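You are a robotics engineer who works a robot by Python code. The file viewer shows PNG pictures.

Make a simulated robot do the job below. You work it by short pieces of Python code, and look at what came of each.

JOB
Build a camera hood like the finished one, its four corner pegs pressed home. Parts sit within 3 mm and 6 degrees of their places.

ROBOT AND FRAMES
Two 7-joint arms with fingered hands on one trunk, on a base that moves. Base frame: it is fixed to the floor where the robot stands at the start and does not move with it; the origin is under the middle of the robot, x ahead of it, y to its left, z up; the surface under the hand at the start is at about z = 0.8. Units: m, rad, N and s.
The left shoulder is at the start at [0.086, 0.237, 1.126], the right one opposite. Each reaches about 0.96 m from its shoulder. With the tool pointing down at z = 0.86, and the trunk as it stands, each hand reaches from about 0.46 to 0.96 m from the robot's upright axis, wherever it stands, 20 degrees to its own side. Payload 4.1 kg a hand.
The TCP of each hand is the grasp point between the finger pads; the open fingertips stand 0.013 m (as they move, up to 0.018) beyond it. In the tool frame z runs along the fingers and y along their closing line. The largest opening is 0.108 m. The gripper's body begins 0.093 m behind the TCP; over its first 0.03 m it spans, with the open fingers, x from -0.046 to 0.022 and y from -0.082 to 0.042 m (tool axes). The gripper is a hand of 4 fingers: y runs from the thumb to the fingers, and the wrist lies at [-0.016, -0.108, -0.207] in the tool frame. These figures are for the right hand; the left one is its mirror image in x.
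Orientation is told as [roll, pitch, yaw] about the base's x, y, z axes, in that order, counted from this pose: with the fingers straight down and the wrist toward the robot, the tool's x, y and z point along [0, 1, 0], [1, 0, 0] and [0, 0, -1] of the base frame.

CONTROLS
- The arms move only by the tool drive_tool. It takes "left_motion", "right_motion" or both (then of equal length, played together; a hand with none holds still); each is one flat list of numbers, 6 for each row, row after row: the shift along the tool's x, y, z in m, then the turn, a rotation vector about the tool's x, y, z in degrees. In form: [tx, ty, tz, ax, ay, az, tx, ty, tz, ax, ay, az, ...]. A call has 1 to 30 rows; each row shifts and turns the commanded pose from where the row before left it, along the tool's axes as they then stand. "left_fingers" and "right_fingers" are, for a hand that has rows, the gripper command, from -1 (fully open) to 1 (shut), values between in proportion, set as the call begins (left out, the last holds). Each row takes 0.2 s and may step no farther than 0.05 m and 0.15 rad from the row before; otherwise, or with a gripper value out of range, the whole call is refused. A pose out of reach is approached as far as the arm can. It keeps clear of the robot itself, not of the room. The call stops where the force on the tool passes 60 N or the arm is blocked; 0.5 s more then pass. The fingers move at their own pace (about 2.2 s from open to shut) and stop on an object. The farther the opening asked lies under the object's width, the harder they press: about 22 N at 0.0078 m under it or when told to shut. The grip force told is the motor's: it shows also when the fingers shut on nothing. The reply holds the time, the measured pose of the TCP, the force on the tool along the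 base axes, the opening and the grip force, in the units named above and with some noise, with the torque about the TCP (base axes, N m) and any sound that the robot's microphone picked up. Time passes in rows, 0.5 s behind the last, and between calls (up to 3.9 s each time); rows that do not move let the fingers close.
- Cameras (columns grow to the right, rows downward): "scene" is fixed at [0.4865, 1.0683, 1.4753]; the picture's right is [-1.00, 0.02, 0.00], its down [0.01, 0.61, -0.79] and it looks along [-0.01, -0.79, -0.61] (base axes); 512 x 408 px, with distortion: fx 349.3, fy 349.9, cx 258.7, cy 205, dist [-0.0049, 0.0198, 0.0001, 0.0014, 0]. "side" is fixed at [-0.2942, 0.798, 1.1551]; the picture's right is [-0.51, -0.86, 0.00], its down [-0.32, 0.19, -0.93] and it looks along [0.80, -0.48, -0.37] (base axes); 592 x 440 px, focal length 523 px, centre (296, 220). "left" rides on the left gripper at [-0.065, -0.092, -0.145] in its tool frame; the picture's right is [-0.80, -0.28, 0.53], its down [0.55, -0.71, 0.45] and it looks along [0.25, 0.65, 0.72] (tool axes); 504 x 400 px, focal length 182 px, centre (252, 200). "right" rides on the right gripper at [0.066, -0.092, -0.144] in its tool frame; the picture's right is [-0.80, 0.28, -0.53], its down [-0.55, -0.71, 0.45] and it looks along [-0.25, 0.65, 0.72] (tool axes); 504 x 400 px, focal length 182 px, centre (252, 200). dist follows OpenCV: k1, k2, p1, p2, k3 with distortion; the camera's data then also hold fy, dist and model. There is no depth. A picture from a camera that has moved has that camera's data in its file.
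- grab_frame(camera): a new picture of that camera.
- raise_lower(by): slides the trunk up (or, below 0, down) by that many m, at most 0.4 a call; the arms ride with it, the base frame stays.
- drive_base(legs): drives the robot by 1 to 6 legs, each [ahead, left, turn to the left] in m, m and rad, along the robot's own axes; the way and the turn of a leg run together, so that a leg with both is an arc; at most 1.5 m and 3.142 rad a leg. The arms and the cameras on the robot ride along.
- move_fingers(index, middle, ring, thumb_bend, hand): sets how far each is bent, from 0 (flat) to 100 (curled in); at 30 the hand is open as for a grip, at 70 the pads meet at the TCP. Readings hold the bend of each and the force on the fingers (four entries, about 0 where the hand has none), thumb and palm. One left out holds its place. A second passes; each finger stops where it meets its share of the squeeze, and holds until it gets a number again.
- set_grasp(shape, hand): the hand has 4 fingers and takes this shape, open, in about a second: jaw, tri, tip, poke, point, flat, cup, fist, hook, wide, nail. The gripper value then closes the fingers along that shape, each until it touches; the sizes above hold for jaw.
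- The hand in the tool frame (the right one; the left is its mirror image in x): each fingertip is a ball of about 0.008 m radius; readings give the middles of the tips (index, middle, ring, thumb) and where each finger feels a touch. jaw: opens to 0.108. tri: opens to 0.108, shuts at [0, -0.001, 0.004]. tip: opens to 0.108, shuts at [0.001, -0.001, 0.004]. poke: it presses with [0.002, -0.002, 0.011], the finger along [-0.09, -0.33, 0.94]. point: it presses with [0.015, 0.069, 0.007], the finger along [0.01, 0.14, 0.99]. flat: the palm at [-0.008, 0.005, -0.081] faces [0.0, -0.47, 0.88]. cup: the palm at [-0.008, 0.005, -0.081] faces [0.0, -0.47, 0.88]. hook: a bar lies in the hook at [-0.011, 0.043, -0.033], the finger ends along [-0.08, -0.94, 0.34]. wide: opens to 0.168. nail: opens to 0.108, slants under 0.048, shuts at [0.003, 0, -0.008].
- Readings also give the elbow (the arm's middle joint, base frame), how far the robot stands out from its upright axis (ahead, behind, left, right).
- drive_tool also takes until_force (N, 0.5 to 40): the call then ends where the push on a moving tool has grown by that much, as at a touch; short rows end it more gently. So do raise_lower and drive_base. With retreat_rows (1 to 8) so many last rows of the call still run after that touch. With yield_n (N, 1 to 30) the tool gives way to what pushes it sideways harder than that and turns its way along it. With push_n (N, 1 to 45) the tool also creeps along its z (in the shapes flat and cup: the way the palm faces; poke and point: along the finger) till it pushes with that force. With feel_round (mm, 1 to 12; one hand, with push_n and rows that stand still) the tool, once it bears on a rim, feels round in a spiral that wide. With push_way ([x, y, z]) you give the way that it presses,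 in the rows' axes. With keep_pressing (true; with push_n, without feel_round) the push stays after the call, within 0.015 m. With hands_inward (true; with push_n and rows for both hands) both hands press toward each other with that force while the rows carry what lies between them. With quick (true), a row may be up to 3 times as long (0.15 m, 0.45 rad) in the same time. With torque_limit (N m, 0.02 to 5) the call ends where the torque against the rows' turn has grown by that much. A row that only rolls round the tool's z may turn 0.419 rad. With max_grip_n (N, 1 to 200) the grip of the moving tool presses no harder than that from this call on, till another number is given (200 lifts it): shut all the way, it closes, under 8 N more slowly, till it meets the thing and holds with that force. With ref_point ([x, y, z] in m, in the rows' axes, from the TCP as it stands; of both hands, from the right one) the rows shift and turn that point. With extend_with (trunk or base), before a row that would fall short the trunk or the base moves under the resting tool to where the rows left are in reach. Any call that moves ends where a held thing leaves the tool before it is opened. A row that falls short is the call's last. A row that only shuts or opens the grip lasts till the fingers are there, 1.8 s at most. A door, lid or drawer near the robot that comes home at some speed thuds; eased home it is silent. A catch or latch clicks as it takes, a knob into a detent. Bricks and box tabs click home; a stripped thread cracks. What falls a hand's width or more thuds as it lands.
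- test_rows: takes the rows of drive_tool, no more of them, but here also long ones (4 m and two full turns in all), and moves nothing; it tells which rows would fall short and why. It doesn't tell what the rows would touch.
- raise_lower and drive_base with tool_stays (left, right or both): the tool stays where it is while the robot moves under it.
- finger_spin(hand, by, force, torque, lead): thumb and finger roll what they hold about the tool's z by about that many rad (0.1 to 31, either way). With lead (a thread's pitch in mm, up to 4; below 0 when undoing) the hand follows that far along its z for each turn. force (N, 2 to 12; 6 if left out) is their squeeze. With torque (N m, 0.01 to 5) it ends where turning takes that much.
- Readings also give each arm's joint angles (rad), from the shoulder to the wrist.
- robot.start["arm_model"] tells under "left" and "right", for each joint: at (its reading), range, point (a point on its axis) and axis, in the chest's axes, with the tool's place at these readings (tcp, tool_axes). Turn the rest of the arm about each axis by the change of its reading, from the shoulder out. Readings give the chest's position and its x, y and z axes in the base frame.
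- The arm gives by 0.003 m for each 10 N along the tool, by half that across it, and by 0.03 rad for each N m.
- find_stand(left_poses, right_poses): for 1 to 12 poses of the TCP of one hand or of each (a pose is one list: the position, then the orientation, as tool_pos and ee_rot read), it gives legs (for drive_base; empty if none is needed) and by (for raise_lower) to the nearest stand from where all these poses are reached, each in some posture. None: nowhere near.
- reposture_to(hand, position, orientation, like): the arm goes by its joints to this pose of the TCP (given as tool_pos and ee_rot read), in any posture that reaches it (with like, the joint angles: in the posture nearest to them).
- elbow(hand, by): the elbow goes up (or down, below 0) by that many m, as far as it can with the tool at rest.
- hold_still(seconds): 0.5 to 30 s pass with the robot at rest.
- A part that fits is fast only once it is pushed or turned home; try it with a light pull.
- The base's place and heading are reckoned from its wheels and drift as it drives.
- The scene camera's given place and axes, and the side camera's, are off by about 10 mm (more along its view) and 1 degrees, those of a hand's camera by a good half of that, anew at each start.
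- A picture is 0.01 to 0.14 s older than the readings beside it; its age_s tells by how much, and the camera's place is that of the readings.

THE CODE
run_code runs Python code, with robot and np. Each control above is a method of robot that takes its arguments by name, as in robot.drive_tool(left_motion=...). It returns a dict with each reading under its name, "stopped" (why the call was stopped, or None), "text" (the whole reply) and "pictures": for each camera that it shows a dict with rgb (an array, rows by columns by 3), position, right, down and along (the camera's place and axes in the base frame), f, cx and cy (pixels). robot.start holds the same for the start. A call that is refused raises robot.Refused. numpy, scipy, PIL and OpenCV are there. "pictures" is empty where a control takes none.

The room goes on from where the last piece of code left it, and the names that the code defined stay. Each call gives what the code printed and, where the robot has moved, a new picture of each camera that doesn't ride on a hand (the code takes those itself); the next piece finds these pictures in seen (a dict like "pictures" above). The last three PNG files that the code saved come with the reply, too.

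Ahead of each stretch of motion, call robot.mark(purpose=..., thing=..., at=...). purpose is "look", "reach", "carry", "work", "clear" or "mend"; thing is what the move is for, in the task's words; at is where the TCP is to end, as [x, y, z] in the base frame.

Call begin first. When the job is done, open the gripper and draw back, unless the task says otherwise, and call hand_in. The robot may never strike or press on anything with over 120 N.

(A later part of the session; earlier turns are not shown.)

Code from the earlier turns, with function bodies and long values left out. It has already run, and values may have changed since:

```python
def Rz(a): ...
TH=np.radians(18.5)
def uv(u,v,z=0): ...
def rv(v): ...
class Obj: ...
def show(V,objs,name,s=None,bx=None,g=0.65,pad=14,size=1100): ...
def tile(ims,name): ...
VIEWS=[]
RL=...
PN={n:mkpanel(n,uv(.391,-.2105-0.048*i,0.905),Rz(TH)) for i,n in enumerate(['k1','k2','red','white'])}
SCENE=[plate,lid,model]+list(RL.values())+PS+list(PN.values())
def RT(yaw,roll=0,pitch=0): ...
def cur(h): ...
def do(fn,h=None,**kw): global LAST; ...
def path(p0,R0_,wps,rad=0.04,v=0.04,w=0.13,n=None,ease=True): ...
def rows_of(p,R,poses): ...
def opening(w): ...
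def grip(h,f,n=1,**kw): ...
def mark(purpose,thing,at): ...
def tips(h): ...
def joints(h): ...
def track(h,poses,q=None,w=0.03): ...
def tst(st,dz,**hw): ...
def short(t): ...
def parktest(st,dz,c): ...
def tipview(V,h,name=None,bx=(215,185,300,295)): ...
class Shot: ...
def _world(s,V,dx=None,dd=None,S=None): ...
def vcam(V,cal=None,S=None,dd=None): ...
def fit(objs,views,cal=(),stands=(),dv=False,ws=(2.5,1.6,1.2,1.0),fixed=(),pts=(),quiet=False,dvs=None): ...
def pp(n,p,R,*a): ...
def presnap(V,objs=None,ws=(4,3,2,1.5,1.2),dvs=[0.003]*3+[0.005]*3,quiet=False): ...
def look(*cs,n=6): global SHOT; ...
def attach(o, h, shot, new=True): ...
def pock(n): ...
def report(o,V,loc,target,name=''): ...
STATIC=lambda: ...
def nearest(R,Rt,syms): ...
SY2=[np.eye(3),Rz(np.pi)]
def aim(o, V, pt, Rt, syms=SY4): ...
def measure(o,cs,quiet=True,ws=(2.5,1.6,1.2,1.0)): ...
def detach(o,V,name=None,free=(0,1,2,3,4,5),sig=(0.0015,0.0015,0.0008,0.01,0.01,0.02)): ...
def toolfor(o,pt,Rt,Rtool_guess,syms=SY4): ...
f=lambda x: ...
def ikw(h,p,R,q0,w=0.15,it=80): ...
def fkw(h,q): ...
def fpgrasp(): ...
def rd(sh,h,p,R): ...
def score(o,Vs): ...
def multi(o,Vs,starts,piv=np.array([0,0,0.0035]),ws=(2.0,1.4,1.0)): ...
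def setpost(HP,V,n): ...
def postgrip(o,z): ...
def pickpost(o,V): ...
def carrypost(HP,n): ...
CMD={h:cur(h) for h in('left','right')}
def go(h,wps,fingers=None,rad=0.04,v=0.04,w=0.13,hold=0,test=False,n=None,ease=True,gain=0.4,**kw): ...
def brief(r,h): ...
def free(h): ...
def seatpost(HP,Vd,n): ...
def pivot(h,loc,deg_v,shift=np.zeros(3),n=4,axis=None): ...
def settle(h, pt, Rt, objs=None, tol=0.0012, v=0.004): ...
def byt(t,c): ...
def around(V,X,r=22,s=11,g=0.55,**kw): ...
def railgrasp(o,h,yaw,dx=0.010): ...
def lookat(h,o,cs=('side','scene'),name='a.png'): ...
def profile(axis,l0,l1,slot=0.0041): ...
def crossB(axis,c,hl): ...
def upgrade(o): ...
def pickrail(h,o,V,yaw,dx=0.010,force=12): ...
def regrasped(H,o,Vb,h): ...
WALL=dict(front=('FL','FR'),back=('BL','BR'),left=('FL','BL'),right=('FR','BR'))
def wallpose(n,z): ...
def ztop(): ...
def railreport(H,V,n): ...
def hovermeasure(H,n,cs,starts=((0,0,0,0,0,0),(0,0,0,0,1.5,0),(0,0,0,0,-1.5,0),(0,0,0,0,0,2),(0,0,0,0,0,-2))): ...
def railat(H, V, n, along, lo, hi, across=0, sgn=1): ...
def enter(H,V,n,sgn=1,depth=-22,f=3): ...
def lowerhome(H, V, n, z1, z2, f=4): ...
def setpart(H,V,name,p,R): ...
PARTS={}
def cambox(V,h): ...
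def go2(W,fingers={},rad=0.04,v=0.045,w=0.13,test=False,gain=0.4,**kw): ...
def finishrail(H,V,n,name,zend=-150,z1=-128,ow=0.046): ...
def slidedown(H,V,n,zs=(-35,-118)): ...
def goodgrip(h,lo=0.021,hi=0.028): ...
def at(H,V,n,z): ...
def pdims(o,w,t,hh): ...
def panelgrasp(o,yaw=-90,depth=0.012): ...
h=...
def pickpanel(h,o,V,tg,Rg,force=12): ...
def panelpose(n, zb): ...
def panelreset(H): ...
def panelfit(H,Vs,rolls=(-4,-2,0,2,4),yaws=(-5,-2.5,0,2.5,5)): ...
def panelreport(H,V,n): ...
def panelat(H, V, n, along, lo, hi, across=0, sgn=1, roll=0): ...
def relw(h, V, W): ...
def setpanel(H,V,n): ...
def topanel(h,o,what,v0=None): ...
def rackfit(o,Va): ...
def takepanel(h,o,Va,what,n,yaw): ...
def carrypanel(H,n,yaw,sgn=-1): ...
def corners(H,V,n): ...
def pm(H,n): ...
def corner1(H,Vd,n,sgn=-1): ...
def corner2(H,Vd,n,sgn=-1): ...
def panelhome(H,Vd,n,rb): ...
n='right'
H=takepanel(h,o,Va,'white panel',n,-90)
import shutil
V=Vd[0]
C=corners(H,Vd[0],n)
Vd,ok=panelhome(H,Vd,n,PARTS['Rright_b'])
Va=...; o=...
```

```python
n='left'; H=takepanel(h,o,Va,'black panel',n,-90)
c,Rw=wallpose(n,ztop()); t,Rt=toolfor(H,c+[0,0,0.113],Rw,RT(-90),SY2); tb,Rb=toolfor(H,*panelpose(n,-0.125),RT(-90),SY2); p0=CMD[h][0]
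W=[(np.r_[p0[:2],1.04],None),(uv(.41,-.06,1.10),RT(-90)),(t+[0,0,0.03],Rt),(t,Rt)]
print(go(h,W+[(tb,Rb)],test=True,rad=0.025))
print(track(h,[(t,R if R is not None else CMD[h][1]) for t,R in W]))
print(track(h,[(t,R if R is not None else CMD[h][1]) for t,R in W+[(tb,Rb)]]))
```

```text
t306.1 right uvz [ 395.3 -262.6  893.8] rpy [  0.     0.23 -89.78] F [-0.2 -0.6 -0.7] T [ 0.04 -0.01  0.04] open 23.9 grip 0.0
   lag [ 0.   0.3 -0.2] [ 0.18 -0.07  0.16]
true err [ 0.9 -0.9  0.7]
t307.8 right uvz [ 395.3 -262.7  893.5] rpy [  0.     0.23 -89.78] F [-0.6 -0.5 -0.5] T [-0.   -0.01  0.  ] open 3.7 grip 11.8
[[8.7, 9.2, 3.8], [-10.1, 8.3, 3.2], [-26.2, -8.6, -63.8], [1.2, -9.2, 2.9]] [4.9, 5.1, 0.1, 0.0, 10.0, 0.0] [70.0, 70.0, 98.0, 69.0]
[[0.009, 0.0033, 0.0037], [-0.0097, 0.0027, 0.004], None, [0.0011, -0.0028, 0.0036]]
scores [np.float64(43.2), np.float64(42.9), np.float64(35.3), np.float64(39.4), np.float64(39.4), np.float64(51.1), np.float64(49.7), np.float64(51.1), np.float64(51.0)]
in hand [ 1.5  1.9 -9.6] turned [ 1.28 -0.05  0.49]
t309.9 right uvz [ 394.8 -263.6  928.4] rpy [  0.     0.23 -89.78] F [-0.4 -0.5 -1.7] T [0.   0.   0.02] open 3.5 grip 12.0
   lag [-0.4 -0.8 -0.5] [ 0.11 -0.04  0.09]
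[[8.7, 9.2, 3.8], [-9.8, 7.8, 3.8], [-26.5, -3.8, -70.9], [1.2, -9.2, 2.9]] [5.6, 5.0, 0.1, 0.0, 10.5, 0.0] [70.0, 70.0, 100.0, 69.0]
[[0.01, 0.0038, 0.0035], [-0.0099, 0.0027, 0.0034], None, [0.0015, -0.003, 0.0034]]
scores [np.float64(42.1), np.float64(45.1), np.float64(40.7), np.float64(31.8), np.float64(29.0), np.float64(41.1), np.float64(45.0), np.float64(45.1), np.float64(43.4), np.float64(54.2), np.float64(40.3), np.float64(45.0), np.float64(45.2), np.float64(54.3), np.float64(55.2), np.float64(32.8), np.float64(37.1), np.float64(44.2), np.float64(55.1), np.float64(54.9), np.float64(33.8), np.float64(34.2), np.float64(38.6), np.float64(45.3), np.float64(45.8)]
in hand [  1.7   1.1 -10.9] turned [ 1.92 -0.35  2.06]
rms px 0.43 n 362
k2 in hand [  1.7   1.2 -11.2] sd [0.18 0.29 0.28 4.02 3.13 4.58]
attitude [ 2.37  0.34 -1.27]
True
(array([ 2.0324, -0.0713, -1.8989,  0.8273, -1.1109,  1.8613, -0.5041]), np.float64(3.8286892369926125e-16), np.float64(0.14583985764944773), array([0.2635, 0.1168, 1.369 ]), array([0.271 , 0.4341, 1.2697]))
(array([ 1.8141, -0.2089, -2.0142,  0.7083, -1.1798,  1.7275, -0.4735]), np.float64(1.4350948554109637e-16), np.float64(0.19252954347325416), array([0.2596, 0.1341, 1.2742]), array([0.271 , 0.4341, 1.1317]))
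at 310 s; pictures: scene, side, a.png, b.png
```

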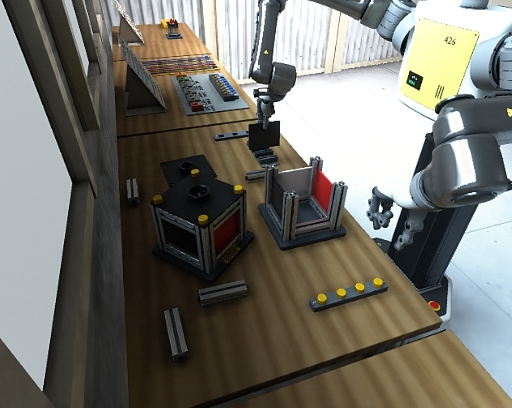

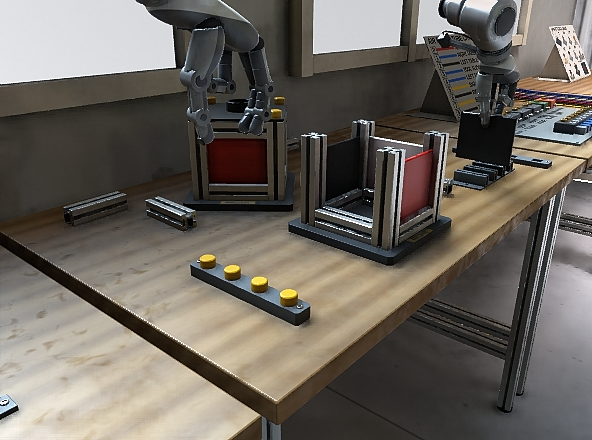

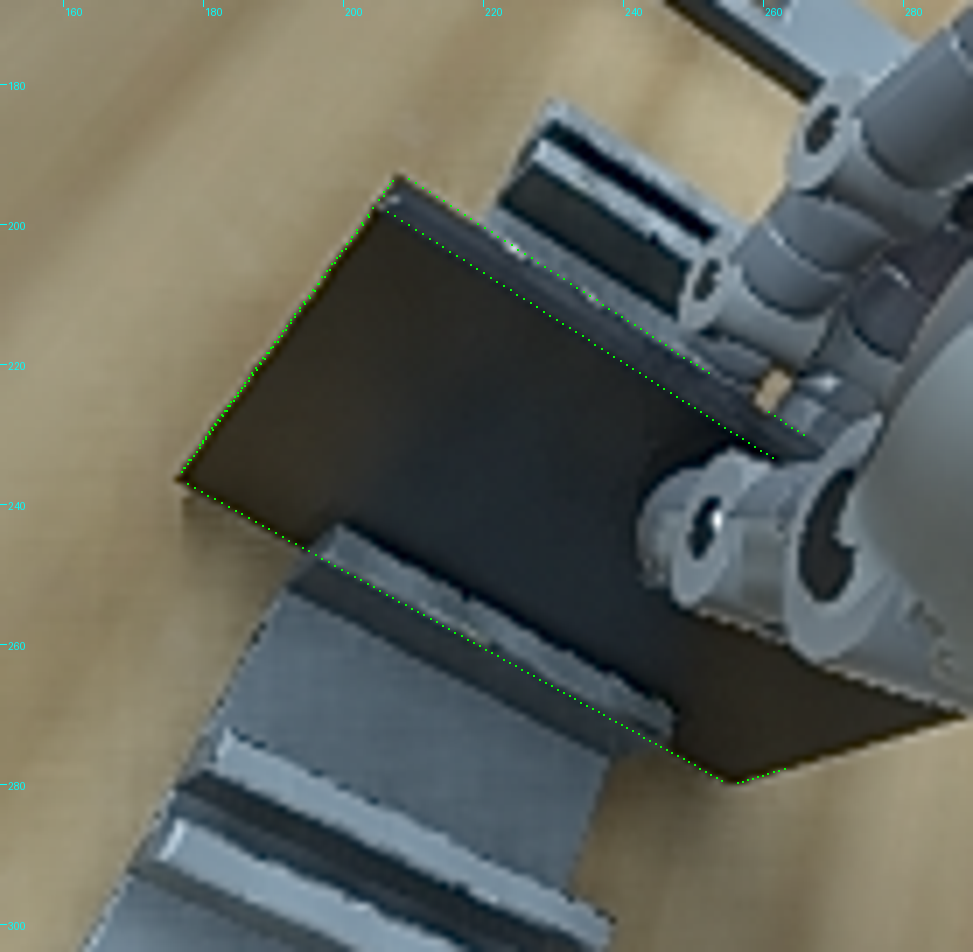

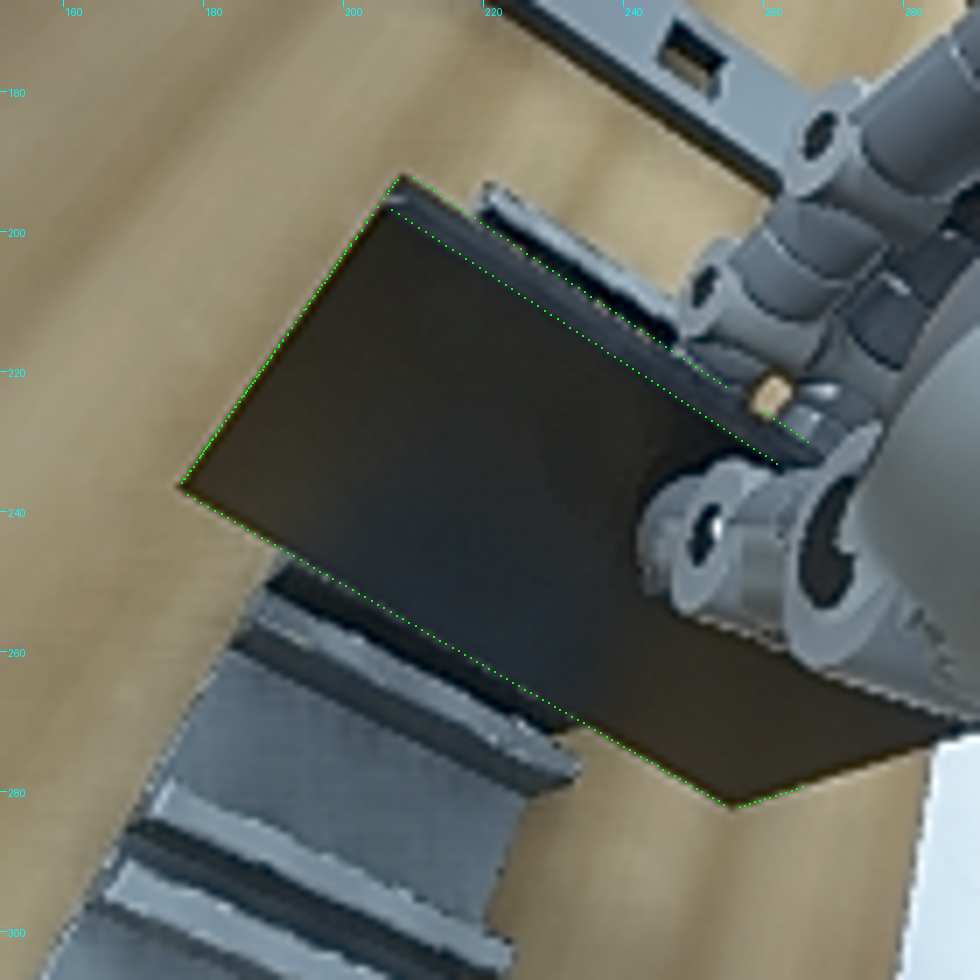

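```python
sgn=-1; c,Rw=wallpose(n,ztop())
if (Rz(-TH)@Rw)[0,0]+(Rz(-TH)@Rw)[1,0]<0: Rw=Rw@Rz(np.pi)
Q=Rw@rv([0,-sgn*4/122,0]); t,Rt=toolfor(H,c+[0,0,0.013]+Q@[0,0,0.1],Q,RT(-90),SY2); p0=CMD[h][0]
W={'right':[(np.r_[p0[:2],1.01],None),(uv(.41,-.06,1.10),RT(-90)),(t+[0,0,0.03],Rt),(t,Rt)],'left':[(uv(.41,.55,1.03),None)]}
if go2(W,test=True,rad=0.025,v=0.035):
    go2(W,rad=0.025,v=0.035); joints(h); tips(h)
    Vd=hovermeasure(H,n,(h,'side','scene'),starts=[(0,0,0,a,0,b) for a in(-1.5,0,1.5) for b in(-2,0,2)]); panelreport(H,Vd[0],n)
```

```text
t314.2 right uvz [ 421.   213.3 1065.7] rpy [ -1.38  -1.89 -88.12] F [ 0.5  0.6 -1.3] T [-0.03 -0.01 -0.01] open 3.5 grip 12.1
t314.2 left uvz [ 409.1  549.6 1031.1] rpy [  0.11   0.   -89.9 ] F [0.4 0.1 0.3] T [ 0.02 -0.01  0.  ] open 44.5 grip 0.2
   lag right [ 1.5  2.5 -1.3] [ 0.17 -0.14 -0.36]
   lag left [-0.9 -0.4  1.1] [ 0.   -0.07  0.06]
right q [ 2.026 -0.068 -1.89   0.803 -1.107  1.881 -0.529] marg [0.94 0.33 0.68 0.77 1.76 0.13 2.47] elbow [0.29  0.022 1.366] chest [-0.1243, 0.0136, 1.2454] [-0.1294, 0.0093, 0.334]
[[8.7, 9.2, 3.8], [-9.2, 7.7, 3.7], [-26.5, -3.8, -70.9], [1.2, -9.2, 2.9]] [5.1, 4.8, 0.0, 0.0, 9.8, 0.0] [70.0, 70.0, 100.0, 69.0]
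scores [np.float64(138.0), np.float64(138.7), np.float64(140.2), np.float64(137.9), np.float64(138.7), np.float64(139.8), np.float64(138.0), np.float64(139.5), np.float64(139.7)]
in hand [  1.9   0.5 -11.9] turned [ 0.45  0.91 -0.42]
rms px 0.38 n 6383
k2 in hand [  1.9   0.7 -11.7] sd [0.19 0.29 0.27 3.68 2.88 3.71]
 dl 314.2 right [-2.1  1.3 -0.8] [-1.3  1.5 -0.7] sd [0.1 0.1 0.2 0.6 0.5 0.4]
left bottom corners (along,across,up) mm: [ 1.4  5.1 12.2] [ 1.4  5.8 10.4] top [  2.9   4.  112.2] [  2.9   4.6 110.4]
at 314 s; pictures: scene, side, a.png, b.png
```

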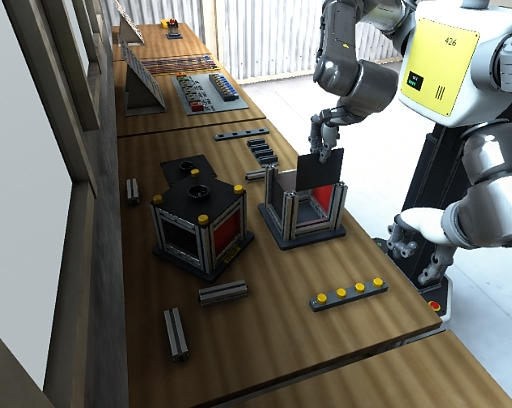

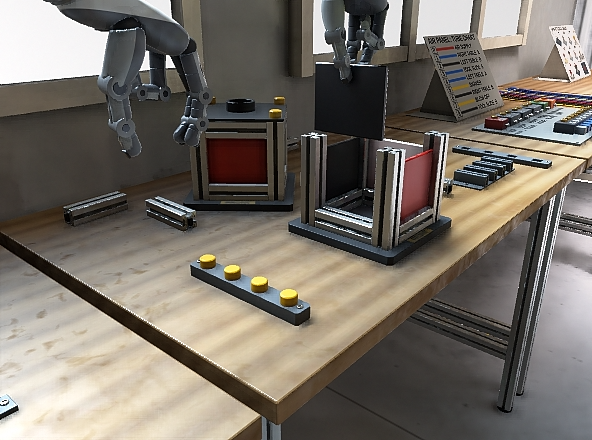

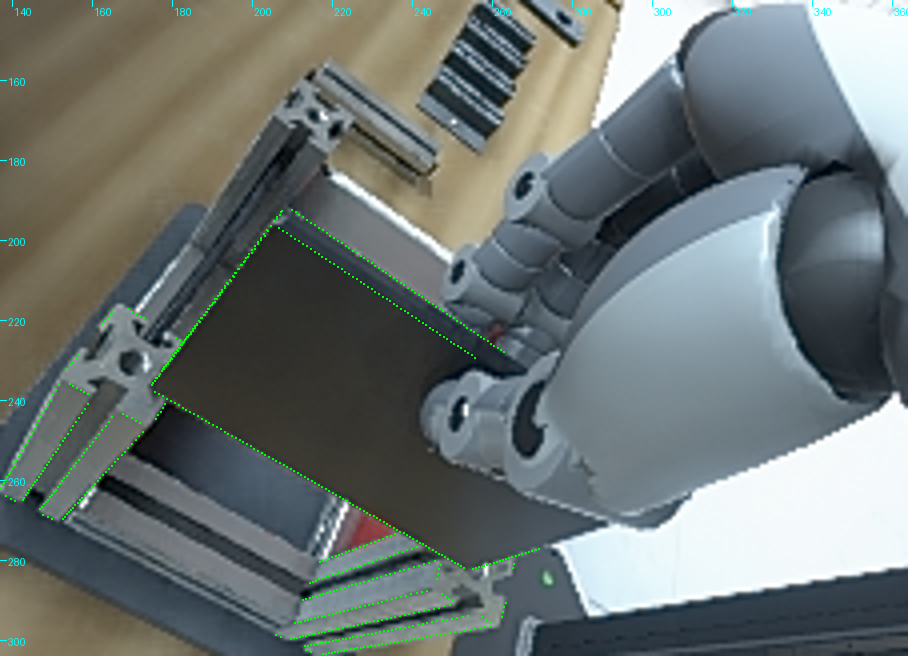

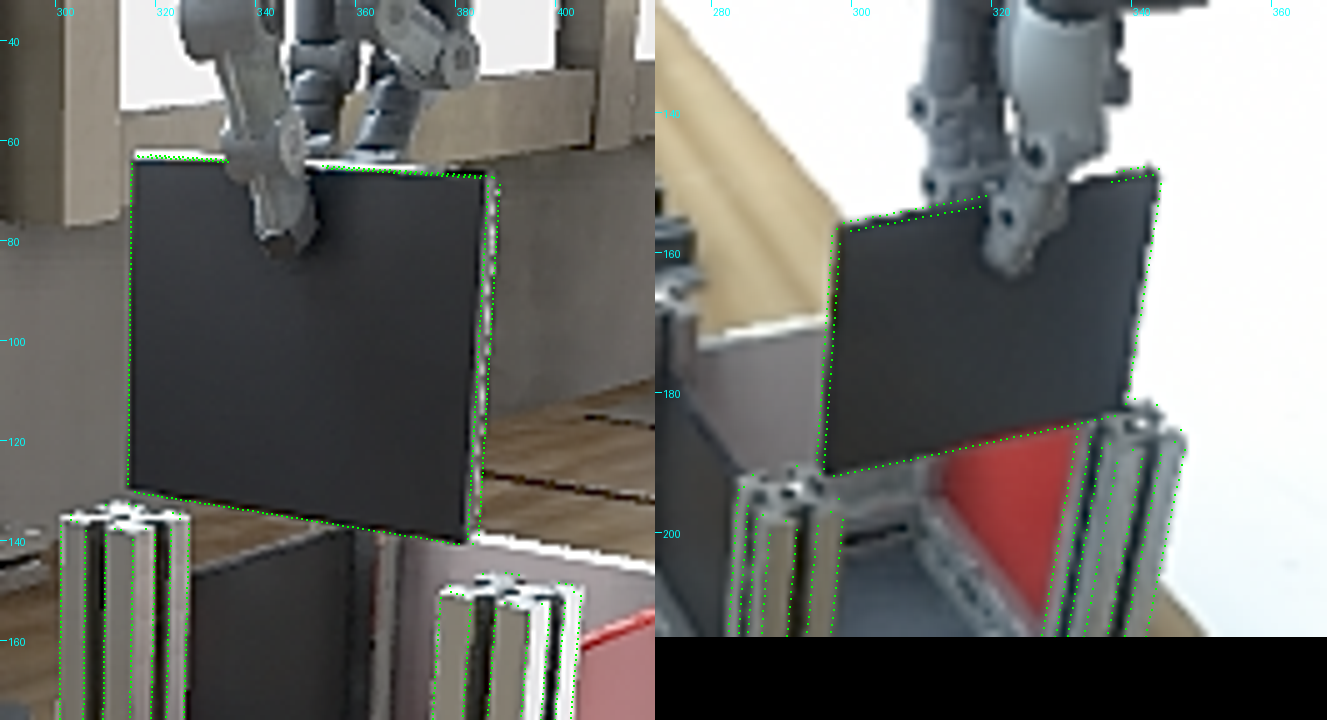

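```python
Vd,ok=corner1(H,Vd,n); print(ok); C=corners(H,Vd[0],n)
if ok and np.abs(C[:,0]).max()<2.0 and np.abs(C[:,1]).max()<1.5:
    Vd,ok=corner2(H,Vd,n); print(ok)
```

```text
t315.8 right uvz [ 420.8  209.3 1060.1] rpy [ -2.23  -2.69 -88.06] F [ 0.9  0.3 -0.7] T [0.02 0.02 0.  ] open 3.6 grip 12.0
   lag [ 0.4  0.5 -0.3] [-0.18 -0.19  0.3 ]
rms px 0.38 n 6414
k2 in hand [  2.6   0.8 -11.8] sd [0.22 0.27 0.27 3.61 2.94 3.61]
 dl 315.8 right [-1.7  1.3 -0.6] [ 1.   0.5 -0.7] sd [0.1 0.1 0.2 0.6 0.5 0.4]
left bottom corners (along,across,up) mm: [-0.   0.7  8.5] [-0.1 -0.1  3.7] top [  4.    0.8 108.4] [  3.9   0.1 103.6]
t317.5 right uvz [ 419.7  206.8 1054. ] rpy [ -2.23  -2.69 -88.06] F [-0.4 -0.6 -0.5] T [ 0.01 -0.01  0.02] open 3.2 grip 12.2
   lag [-0.4 -1.7 -0.2] [-0.19  0.   -0.17]
rms px 0.38 n 6414
k2 in hand [  2.6   0.7 -11.6] sd [0.2  0.28 0.27 3.72 3.04 3.71]
 dl 317.5 right [-2.5  2.5 -0.5] [ 1.3  0.8 -1. ] sd [0.1 0.1 0.2 0.6 0.5 0.4]
left bottom corners (along,across,up) mm: [-2.1 -1.2  2.3] [-2.2 -2.4 -2.6] top [  2.   -0.3 102.3] [ 1.9 -1.4 97.3]
True
at 318 s; pictures: scene, side, a.png, b.png
```

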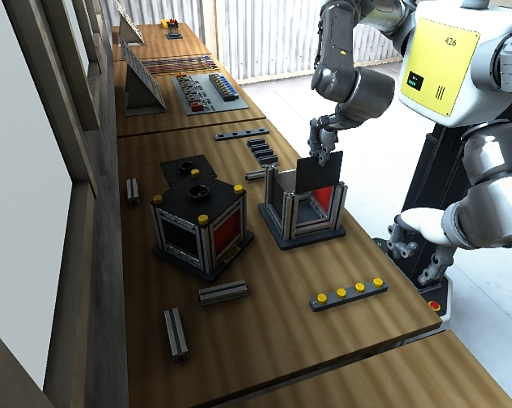

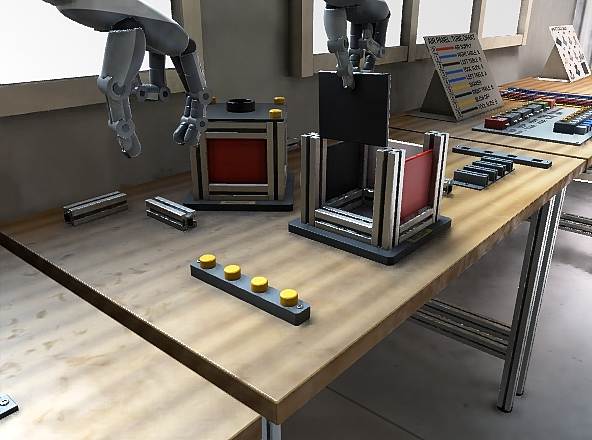

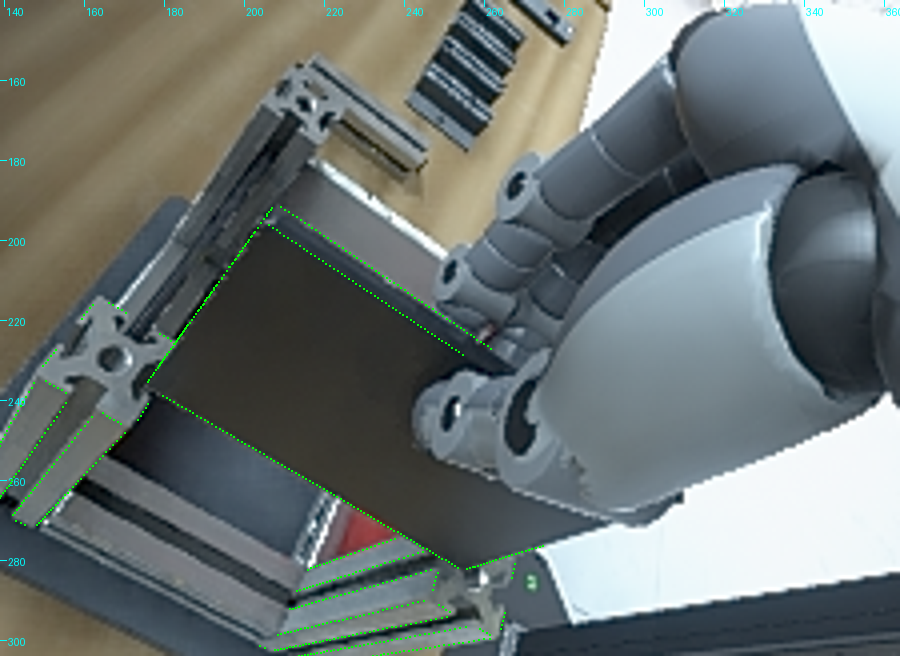

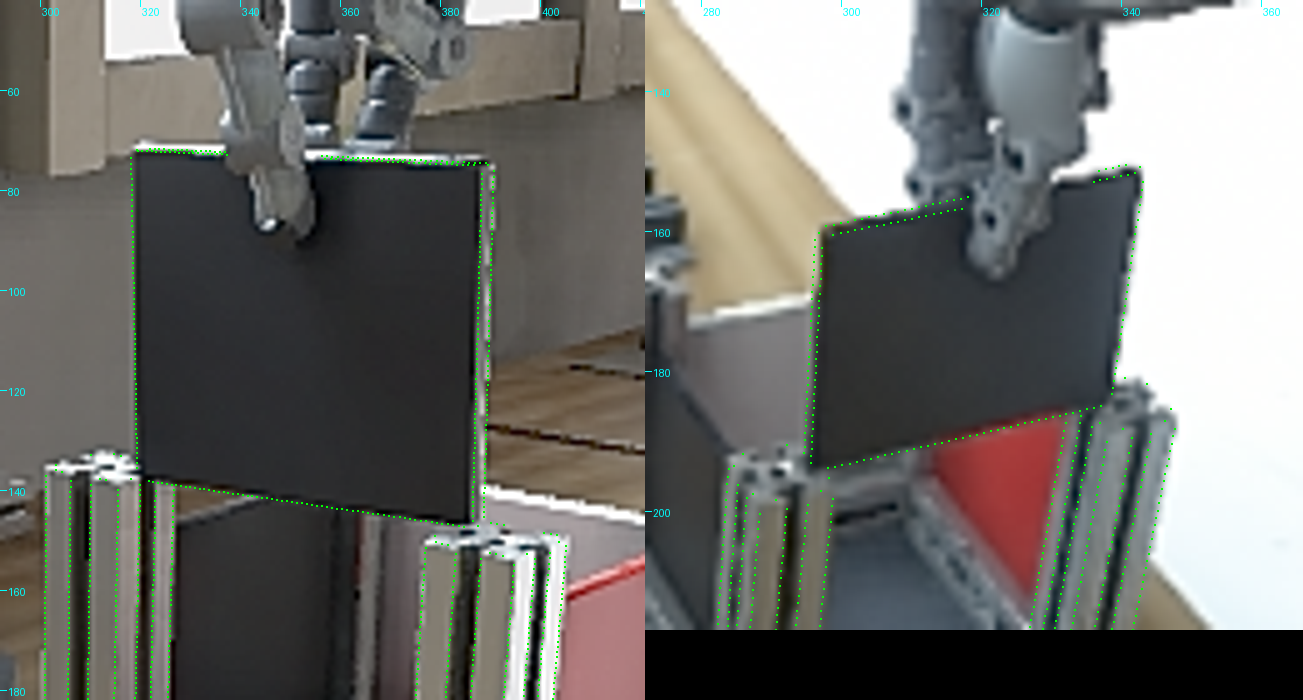

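```python
V=Vd[0]
r=go(h,relw(h,V,[panelat(H,V,n,0.4,-3,2,across=-0.6,sgn=-1)]),v=0.002,w=0.015,until_force=2)
Vd=pm(H,n); C=corners(H,Vd[0],n); tips(h)
if C[1,2]<-1.5 and np.abs(C[:,0]).max()<2.2 and np.abs(C[:,1]).max()<2:
    Vd,ok=corner2(H,Vd,n); print(ok)
    if ok:
        H.sig=(0.0003,0.0004,0.0005,0.006,0.006,0.006)
        Vd,ok=panelhome(H,Vd,n,PARTS['Rleft_b']); print(ok)
```

```text
t318.2 right uvz [ 421.2  208.8 1053.4] rpy [ -2.23  -2.23 -87.49] F [ 0.6 -0.2 -0.2] T [-0.   -0.03 -0.02] open 3.2 grip 11.3
   lag [-0.5  0.6 -0.3] [-0.24 -0.02 -0.03]
rms px 0.38 n 6378
k2 in hand [  2.2   0.6 -11.4] sd [0.22 0.29 0.27 3.73 3.07 3.7 ]
 dl 318.2 right [-1.9  1.1  1.1] [ 0.1 -0.  -1.8] sd [0.1 0.1 0.2 0.6 0.5 0.5]
left bottom corners (along,across,up) mm: [-0.2 -0.9  3.1] [-0.3 -0.8 -1.8] top [  3.8  -0.3 103. ] [ 3.7 -0.1 98.1]
[[8.7, 9.2, 3.8], [-9.2, 7.7, 3.7], [-26.5, -3.8, -70.9], [1.2, -9.2, 2.9]] [4.9, 4.9, 0.0, 0.0, 9.9, 0.0] [70.0, 70.0, 100.0, 69.0]
t320.9 right uvz [ 419.2  209.2 1028.3] rpy [ -0.4   -1.6  -87.66] F [-0.2 -0.7 -0.4] T [-0.02 -0.   -0.02] open 2.3 grip 11.7
   lag [ 1.   0.5 -0.6] [ 0.17  0.45 -0.06]
rms px 0.38 n 6311
k2 in hand [  2.2  -0.1 -11.2] sd [0.17 0.27 0.27 3.64 3.38 3.98]
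 dl 320.9 right [-2.7  2.   0.5] [-0.9 -0.4  0. ] sd [0.1 0.1 0.2 0.6 0.5 0.4]
left bottom corners (along,across,up) mm: [ -0.9  -0.1 -24.4] [ -0.9  -1.1 -26.1] top [ 0.5  2.2 75.5] [ 0.5  1.2 73.9]
True
t325.0 right uvz [419.  206.9 939.8] rpy [  0.46  -0.63 -87.15] F [ 1.2  0.1 -1. ] T [-0.01  0.03 -0.03] open 2.5 grip 12.4
   lag [ 0.1 -0.9 -1.8] [-0.34 -0.04  0.08]
None
rms px 0.38 n 6304
k2 in hand [  2.2  -0.  -11.5] sd [0.3  0.27 0.26 3.28 4.61 4.68]
 dl 325.0 right [-2.7  1.8  0.1] [ 1.5  0.9 -0.1] sd [0.1 0.1 0.1 0.5 0.4 0.4]
left bottom corners (along,across,up) mm: [   0.1   -0.8 -113.8] [   0.1   -0.8 -113.8] top [  0.1  -1.  -13.8] [  0.1  -1.  -13.8]
left ends (along,across,up) mm: [  -0.2   -0.4 -150.1] [  -0.2   -0.8 -150.1] roll 0.7
t327.2 right uvz [418.3 207.9 927.6] rpy [  0.46  -0.57 -87.09] F [-0.3  0.6 -0.5] T [-0.01  0.03  0.01] open 2.8 grip 11.9
   > stopped in row 8 (right hand): the force on the tool changed by as much as was asked; the commanded pose now lies on the row's line, as far along as the tool got
   lag [-0.6 -0.5  0. ] [-0.02 -0.05  0.08]
stopped in row 8 (right hand): the force on the tool changed by as much as was asked; the commanded pose now lies on the row's line, as far along as the tool got
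rms px 0.37 n 6268
k2 in hand [  2.2  -0.2 -11.8] sd [0.3  0.28 0.26 5.97 4.59 5.22]
 dl 327.2 right [-2.2  1.4 -0.1] [ 0.1  0.9 -0.7] sd [0.1 0.1 0.1 0.5 0.4 0.4]
left bottom corners (along,across,up) mm: [  -0.1   -0.1 -126. ] [  -0.1   -0.1 -126. ] top [ -0.1  -0.3 -26. ] [ -0.1  -0.3 -26. ]
[[9.2, 8.0, 3.9], [-10.7, 7.4, 4.2], [-26.5, -3.8, -70.9], [1.2, -9.2, 2.9]] [5.2, 4.6, 0.1, 0.0, 9.5, 0.0] [70.0, 70.0, 100.0, 69.0]
top -26.0
True
at 327 s; pictures: scene, side, a.png, b.png
```

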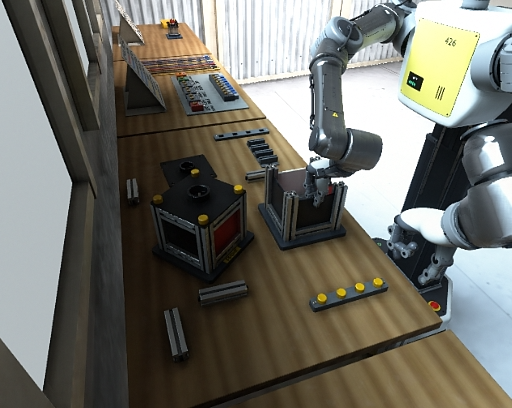

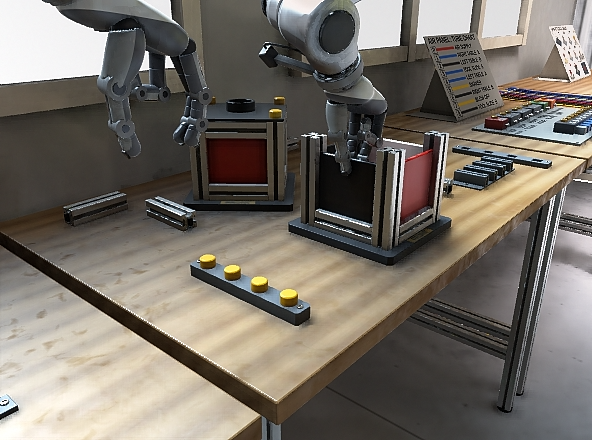

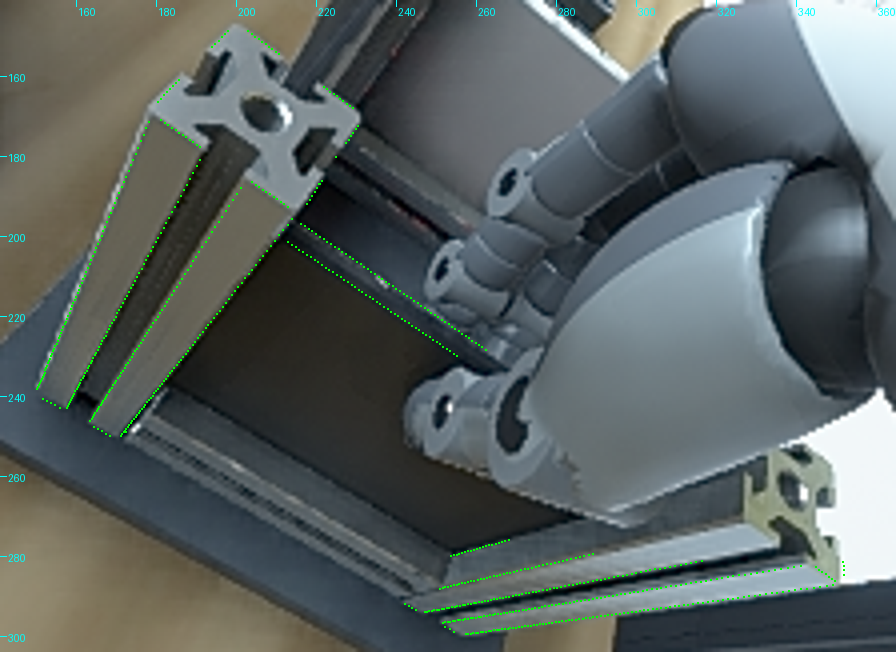

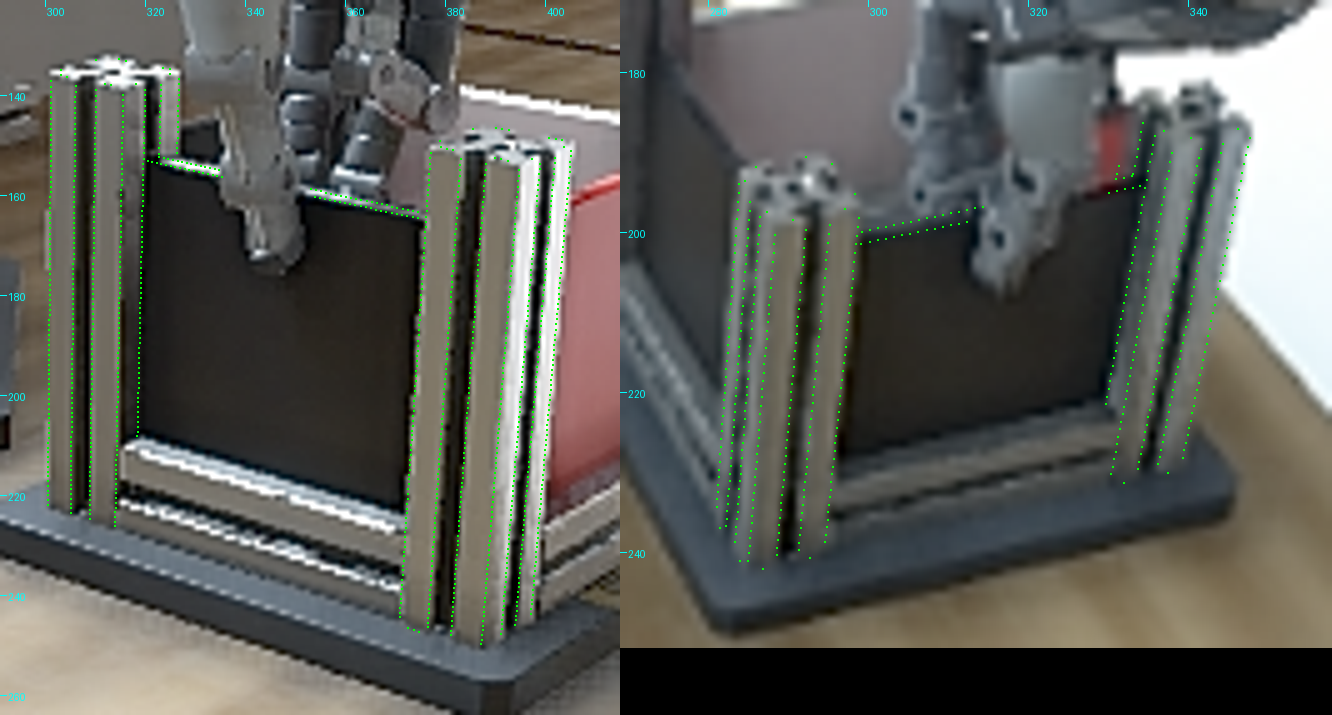

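```python
mark('clear','black panel',CMD[h][0]+[0,0,0.08]); grip(h,opening(0.024)); tips(h)
if free(h):
    setpanel(H,Vd[0],n)
    o=RL['R6']; tg,Rg=railgrasp(o,h,-90); p0=CMD[h][0]
    W=[(np.r_[p0[:2],1.025],None),(uv(.45,-.03,1.025),Rg),(tg+[0,0,0.12],Rg),(tg+[0,0,0.028],Rg)]
    if go(h,W+[(tg,None)],test=True,rad=0.03):
        mark('reach','front top rail',tg)
        r=go(h,W,fingers=opening(0.047),v=0.04,rad=0.03); print(r['stopped']); joints(h)
        Va=lookat(h,o)
        PP=[PARTS[k+'_p'] for k in WALL]
        for x in PP: x.free=[2,3,4]; x.sig=(0.001,0.001,0.003,0.01,0.01,0.01)
        fit(PP,Va[1:],fixed=[x for x in SCENE if x not in PP],ws=(1.6,1.2,1)); print(ztop())
        tile([show(Va[1],PP,None,s=6,bx=(295,110,455,230)),show(Va[2],PP,None,s=8,bx=(255,145,355,235))],'b.png')
```

```text
t328.9 right uvz [417.6 206.8 925.6] rpy [  0.46  -0.57 -87.09] F [-0.2 -0.8  0.1] T [-0.01  0.   -0.01] open 24.3 grip 0.1
[[10.4, 20.2, 3.2], [-8.9, 18.9, 3.7], [-27.3, -8.1, -60.3], [-1.0, -19.4, 3.0]] [0.0, 0.0, 0.0, 0.1, 0.1, 0.0] [61.0, 62.0, 95.0, 61.0]
t332.5 right uvz [ 461.4 -116.4  852.9] rpy [ -0.     0.17 -89.61] F [-0.2 -0.  -0.4] T [-0.04  0.03  0.01] open 45.7 grip 0.0
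   lag [-2.9  0.2 -1.1] [ 0.17  0.   -0.08]
None
right q [ 1.583  0.56  -1.991  1.445 -1.634  1.475 -0.361] marg [1.38 0.96 0.57 1.07 1.23 0.53 2.64] elbow [ 0.354 -0.251  1.282] chest [-0.1235, 0.0119, 1.2468] [-0.1294, 0.0093, 0.334]
rms px 0.39 n 4787
R6      uvz [ 454.7 -116.9  813.8] rpy [0.   0.   0.48] sd [0.35 0.38 0.3  5.41]
 dl 332.5 right [-0.3 -0.8 -0.8] [-0.3  0.2  0.4] sd [0.3 0.4 0.5 1.2 1.1 1. ]
rms px 0.38 n 4325
red     uvz [348.7 139.3 940.6] rpy [ 0.03 -0.19 90.45] sd [0.3  7.95 9.73]
k1      uvz [489.1 140.1 941.1] rpy [-0.03 -0.12 90.48] sd [0.29 7.89 9.72]
k2      uvz [418.3 210.  939.7] rpy [-0.04 -0.05  0.4 ] sd [0.25 9.63 6.86]
white   uvz [419.4  69.4 940.4] rpy [-0.1  -0.08  0.29] sd [0.32 9.7  7.59]
0.965251216660489
at 332 s; pictures: scene, side, a.png, b.png
```

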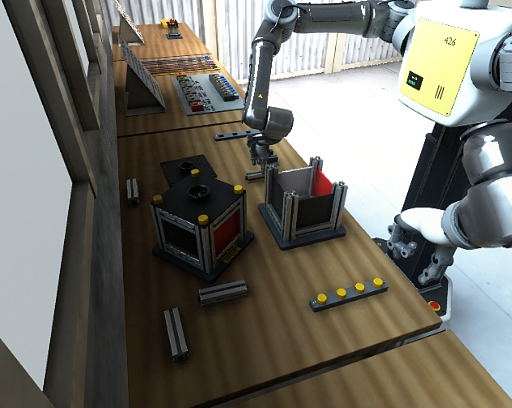

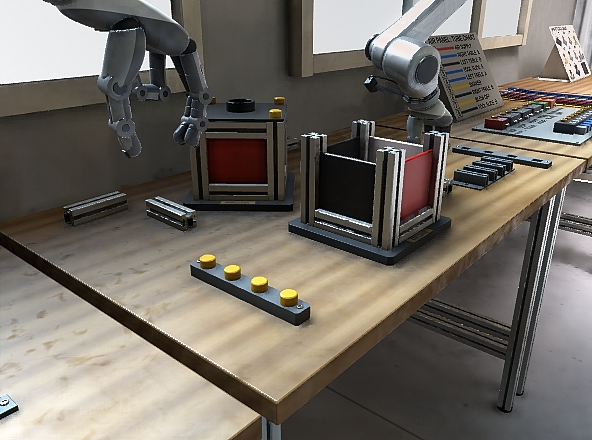

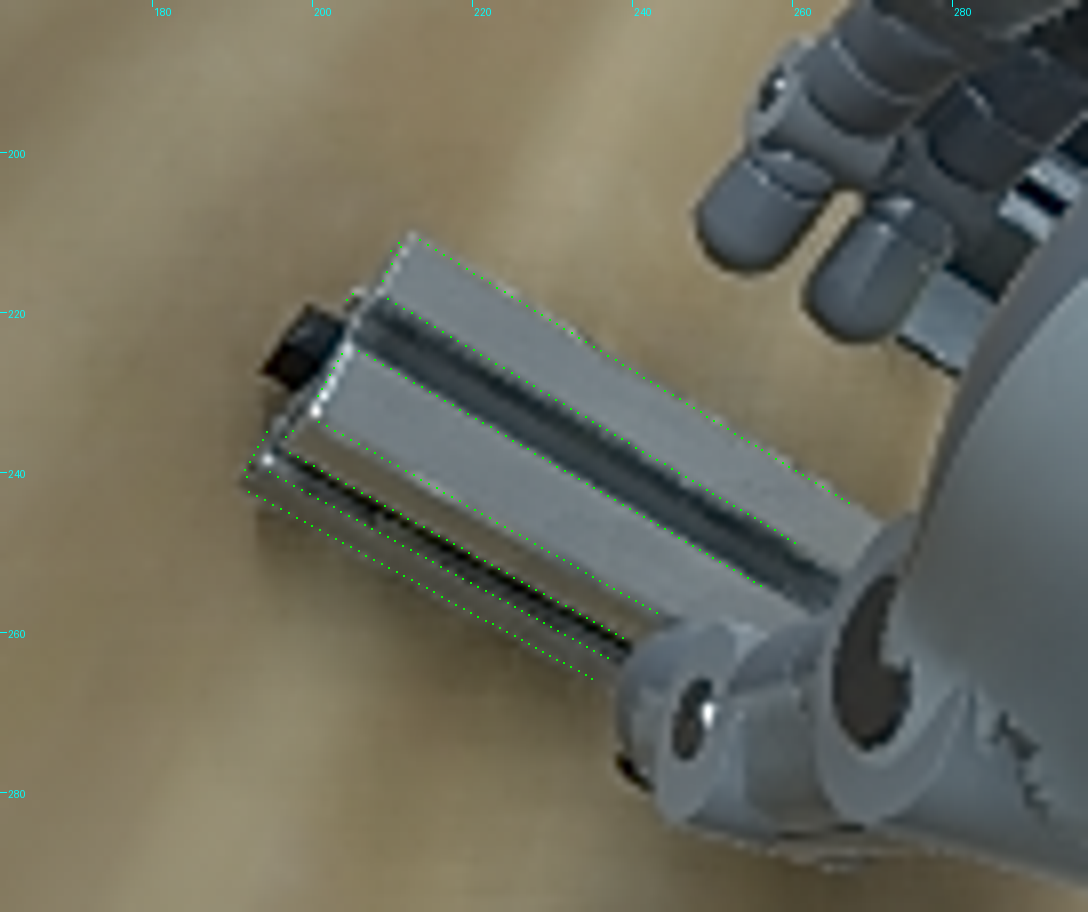

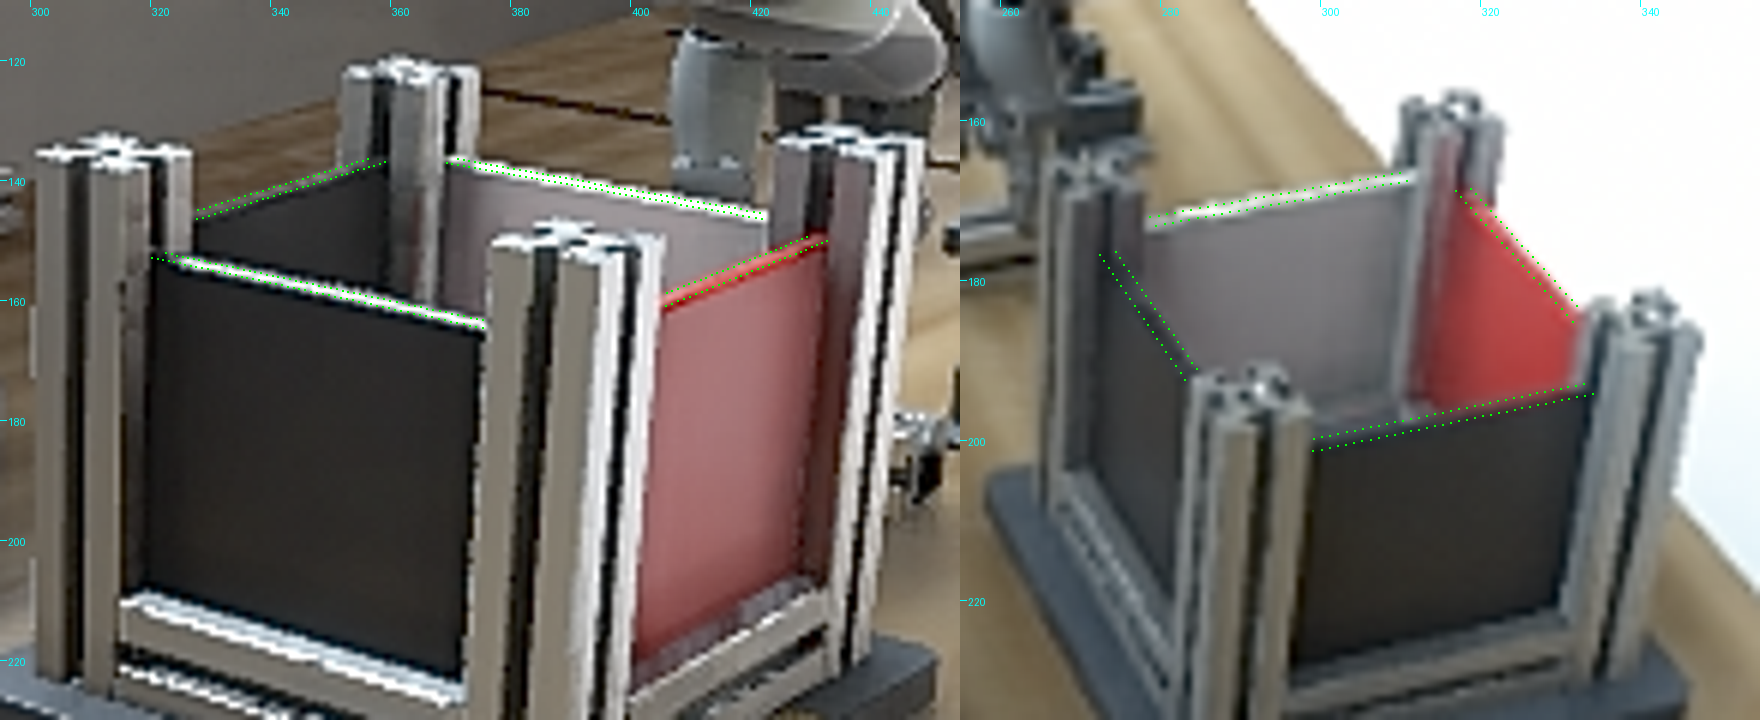

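```python
H=pickrail(h,o,Va[0],-90)
regrasped(H,o,[VIEWS[-1]],h); show(VIEWS[-1],[H],'c.png',pad=25)
n='front'
c,Rw=wallpose(n,ztop()+0.026); t,Rt=toolfor(H,c,Rw,RT(0),SY2)
p0=CMD[h][0]
W=[(np.r_[p0[:2],1.0],None),(uv(.40,0.0,1.04),RT(-45)),(t+[0,0,0.035],Rt),(t,Rt)]
tb,_=toolfor(H,*wallpose(n,ztop()-0.015),RT(0),SY2); ok=go(h,W+[(tb,None)],test=True,rad=0.03); print(ok,goodgrip(h))
if ok and goodgrip(h):
    mark('carry','front top rail',tb)
    go(h,W,v=0.04,rad=0.03); joints(h)
    Vd=hovermeasure(H,n,(h,'side','scene')); railreport(H,Vd[0],n)
```

```text
t333.9 right uvz [ 464.6 -115.5  825.8] rpy [ -0.     0.17 -89.61] F [-1.5  0.3 -1. ] T [-0.01 -0.04 -0.03] open 45.7 grip 0.0
   lag [-0.3  0.  -1.2] [ 0.15  0.02 -0.07]
true err [0.1 0.2 1.8]
t334.4 right uvz [ 465.6 -115.2  828.2] rpy [ -0.     0.17 -89.61] F [0.4 0.7 0.5] T [0.01 0.02 0.02] open 45.7 grip 0.1
   lag [ 0.6  0.2 -0.1] [ 0.09  0.01 -0.04]
t336.1 right uvz [ 465.6 -115.2  827.9] rpy [ -0.     0.17 -89.61] F [ 0.3 -0.7  0.9] T [ 0.    0.   -0.01] open 26.7 grip 11.7
[[9.1, 20.9, 3.8], [-10.1, 21.8, 4.0], [-27.4, -8.7, -65.7], [-0.6, -19.9, 3.2]] [5.2, 5.2, 0.0, 0.1, 10.3, 0.1] [60.0, 60.0, 98.0, 61.0]
[[0.0094, 0.0154, 0.0041], [-0.0089, 0.0165, 0.0035], None, [-0.0007, -0.0143, 0.0032]]
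rms px 0.37 n 141
R6 in hand [-10.    0.5  11.6] sd [ 0.22  0.52  0.75 12.73 10.16  8.38]
scores [np.float64(39.2), np.float64(50.4), np.float64(46.2), np.float64(50.6), np.float64(50.3), np.float64(50.5), np.float64(50.4), np.float64(50.7), np.float64(49.7)]
in hand [-10.6   0.8  12.3] turned [-0.08  0.1   0.09]
True True
t340.0 right uvz [ 348.2  148.  1003.4] rpy [-0.06  0.11  0.4 ] F [ 0.6  0.5 -0.9] T [ 0.   -0.02 -0.03] open 26.3 grip 11.8
   lag [ 0.4 -1.9 -0.1] [ 0.07 -0.1  -0.01]
right q [ 1.99   0.346 -1.738  1.929 -1.948  1.276 -1.021] marg [0.98 0.75 0.83 0.58 0.91 0.73 1.98] elbow [ 0.325 -0.121  1.414] chest [-0.1251, 0.0125, 1.2463] [-0.1294, 0.0093, 0.334]
scores [np.float64(122.8), np.float64(124.3), np.float64(123.6), np.float64(122.0), np.float64(124.0)]
in hand [-9.6  0.2 12.3] turned [ 0.01  0.8  -0.14]
rms px 0.39 n 5875
R6 in hand [-9.4  0.  12. ] sd [0.17 0.2  0.27 8.03 4.48 4.05]
 dl 340.0 right [0.8 0.9 0.3] [-0.3  0.7 -0.5] sd [0.1 0.1 0.2 0.7 0.7 0.4]
front ends (along,across,up) mm: [ 0.2 -0.5 10.6] [ 0.2 -0.2 12.3] roll -0.2
at 340 s; pictures: scene, side, c.png, a.png, b.png
```

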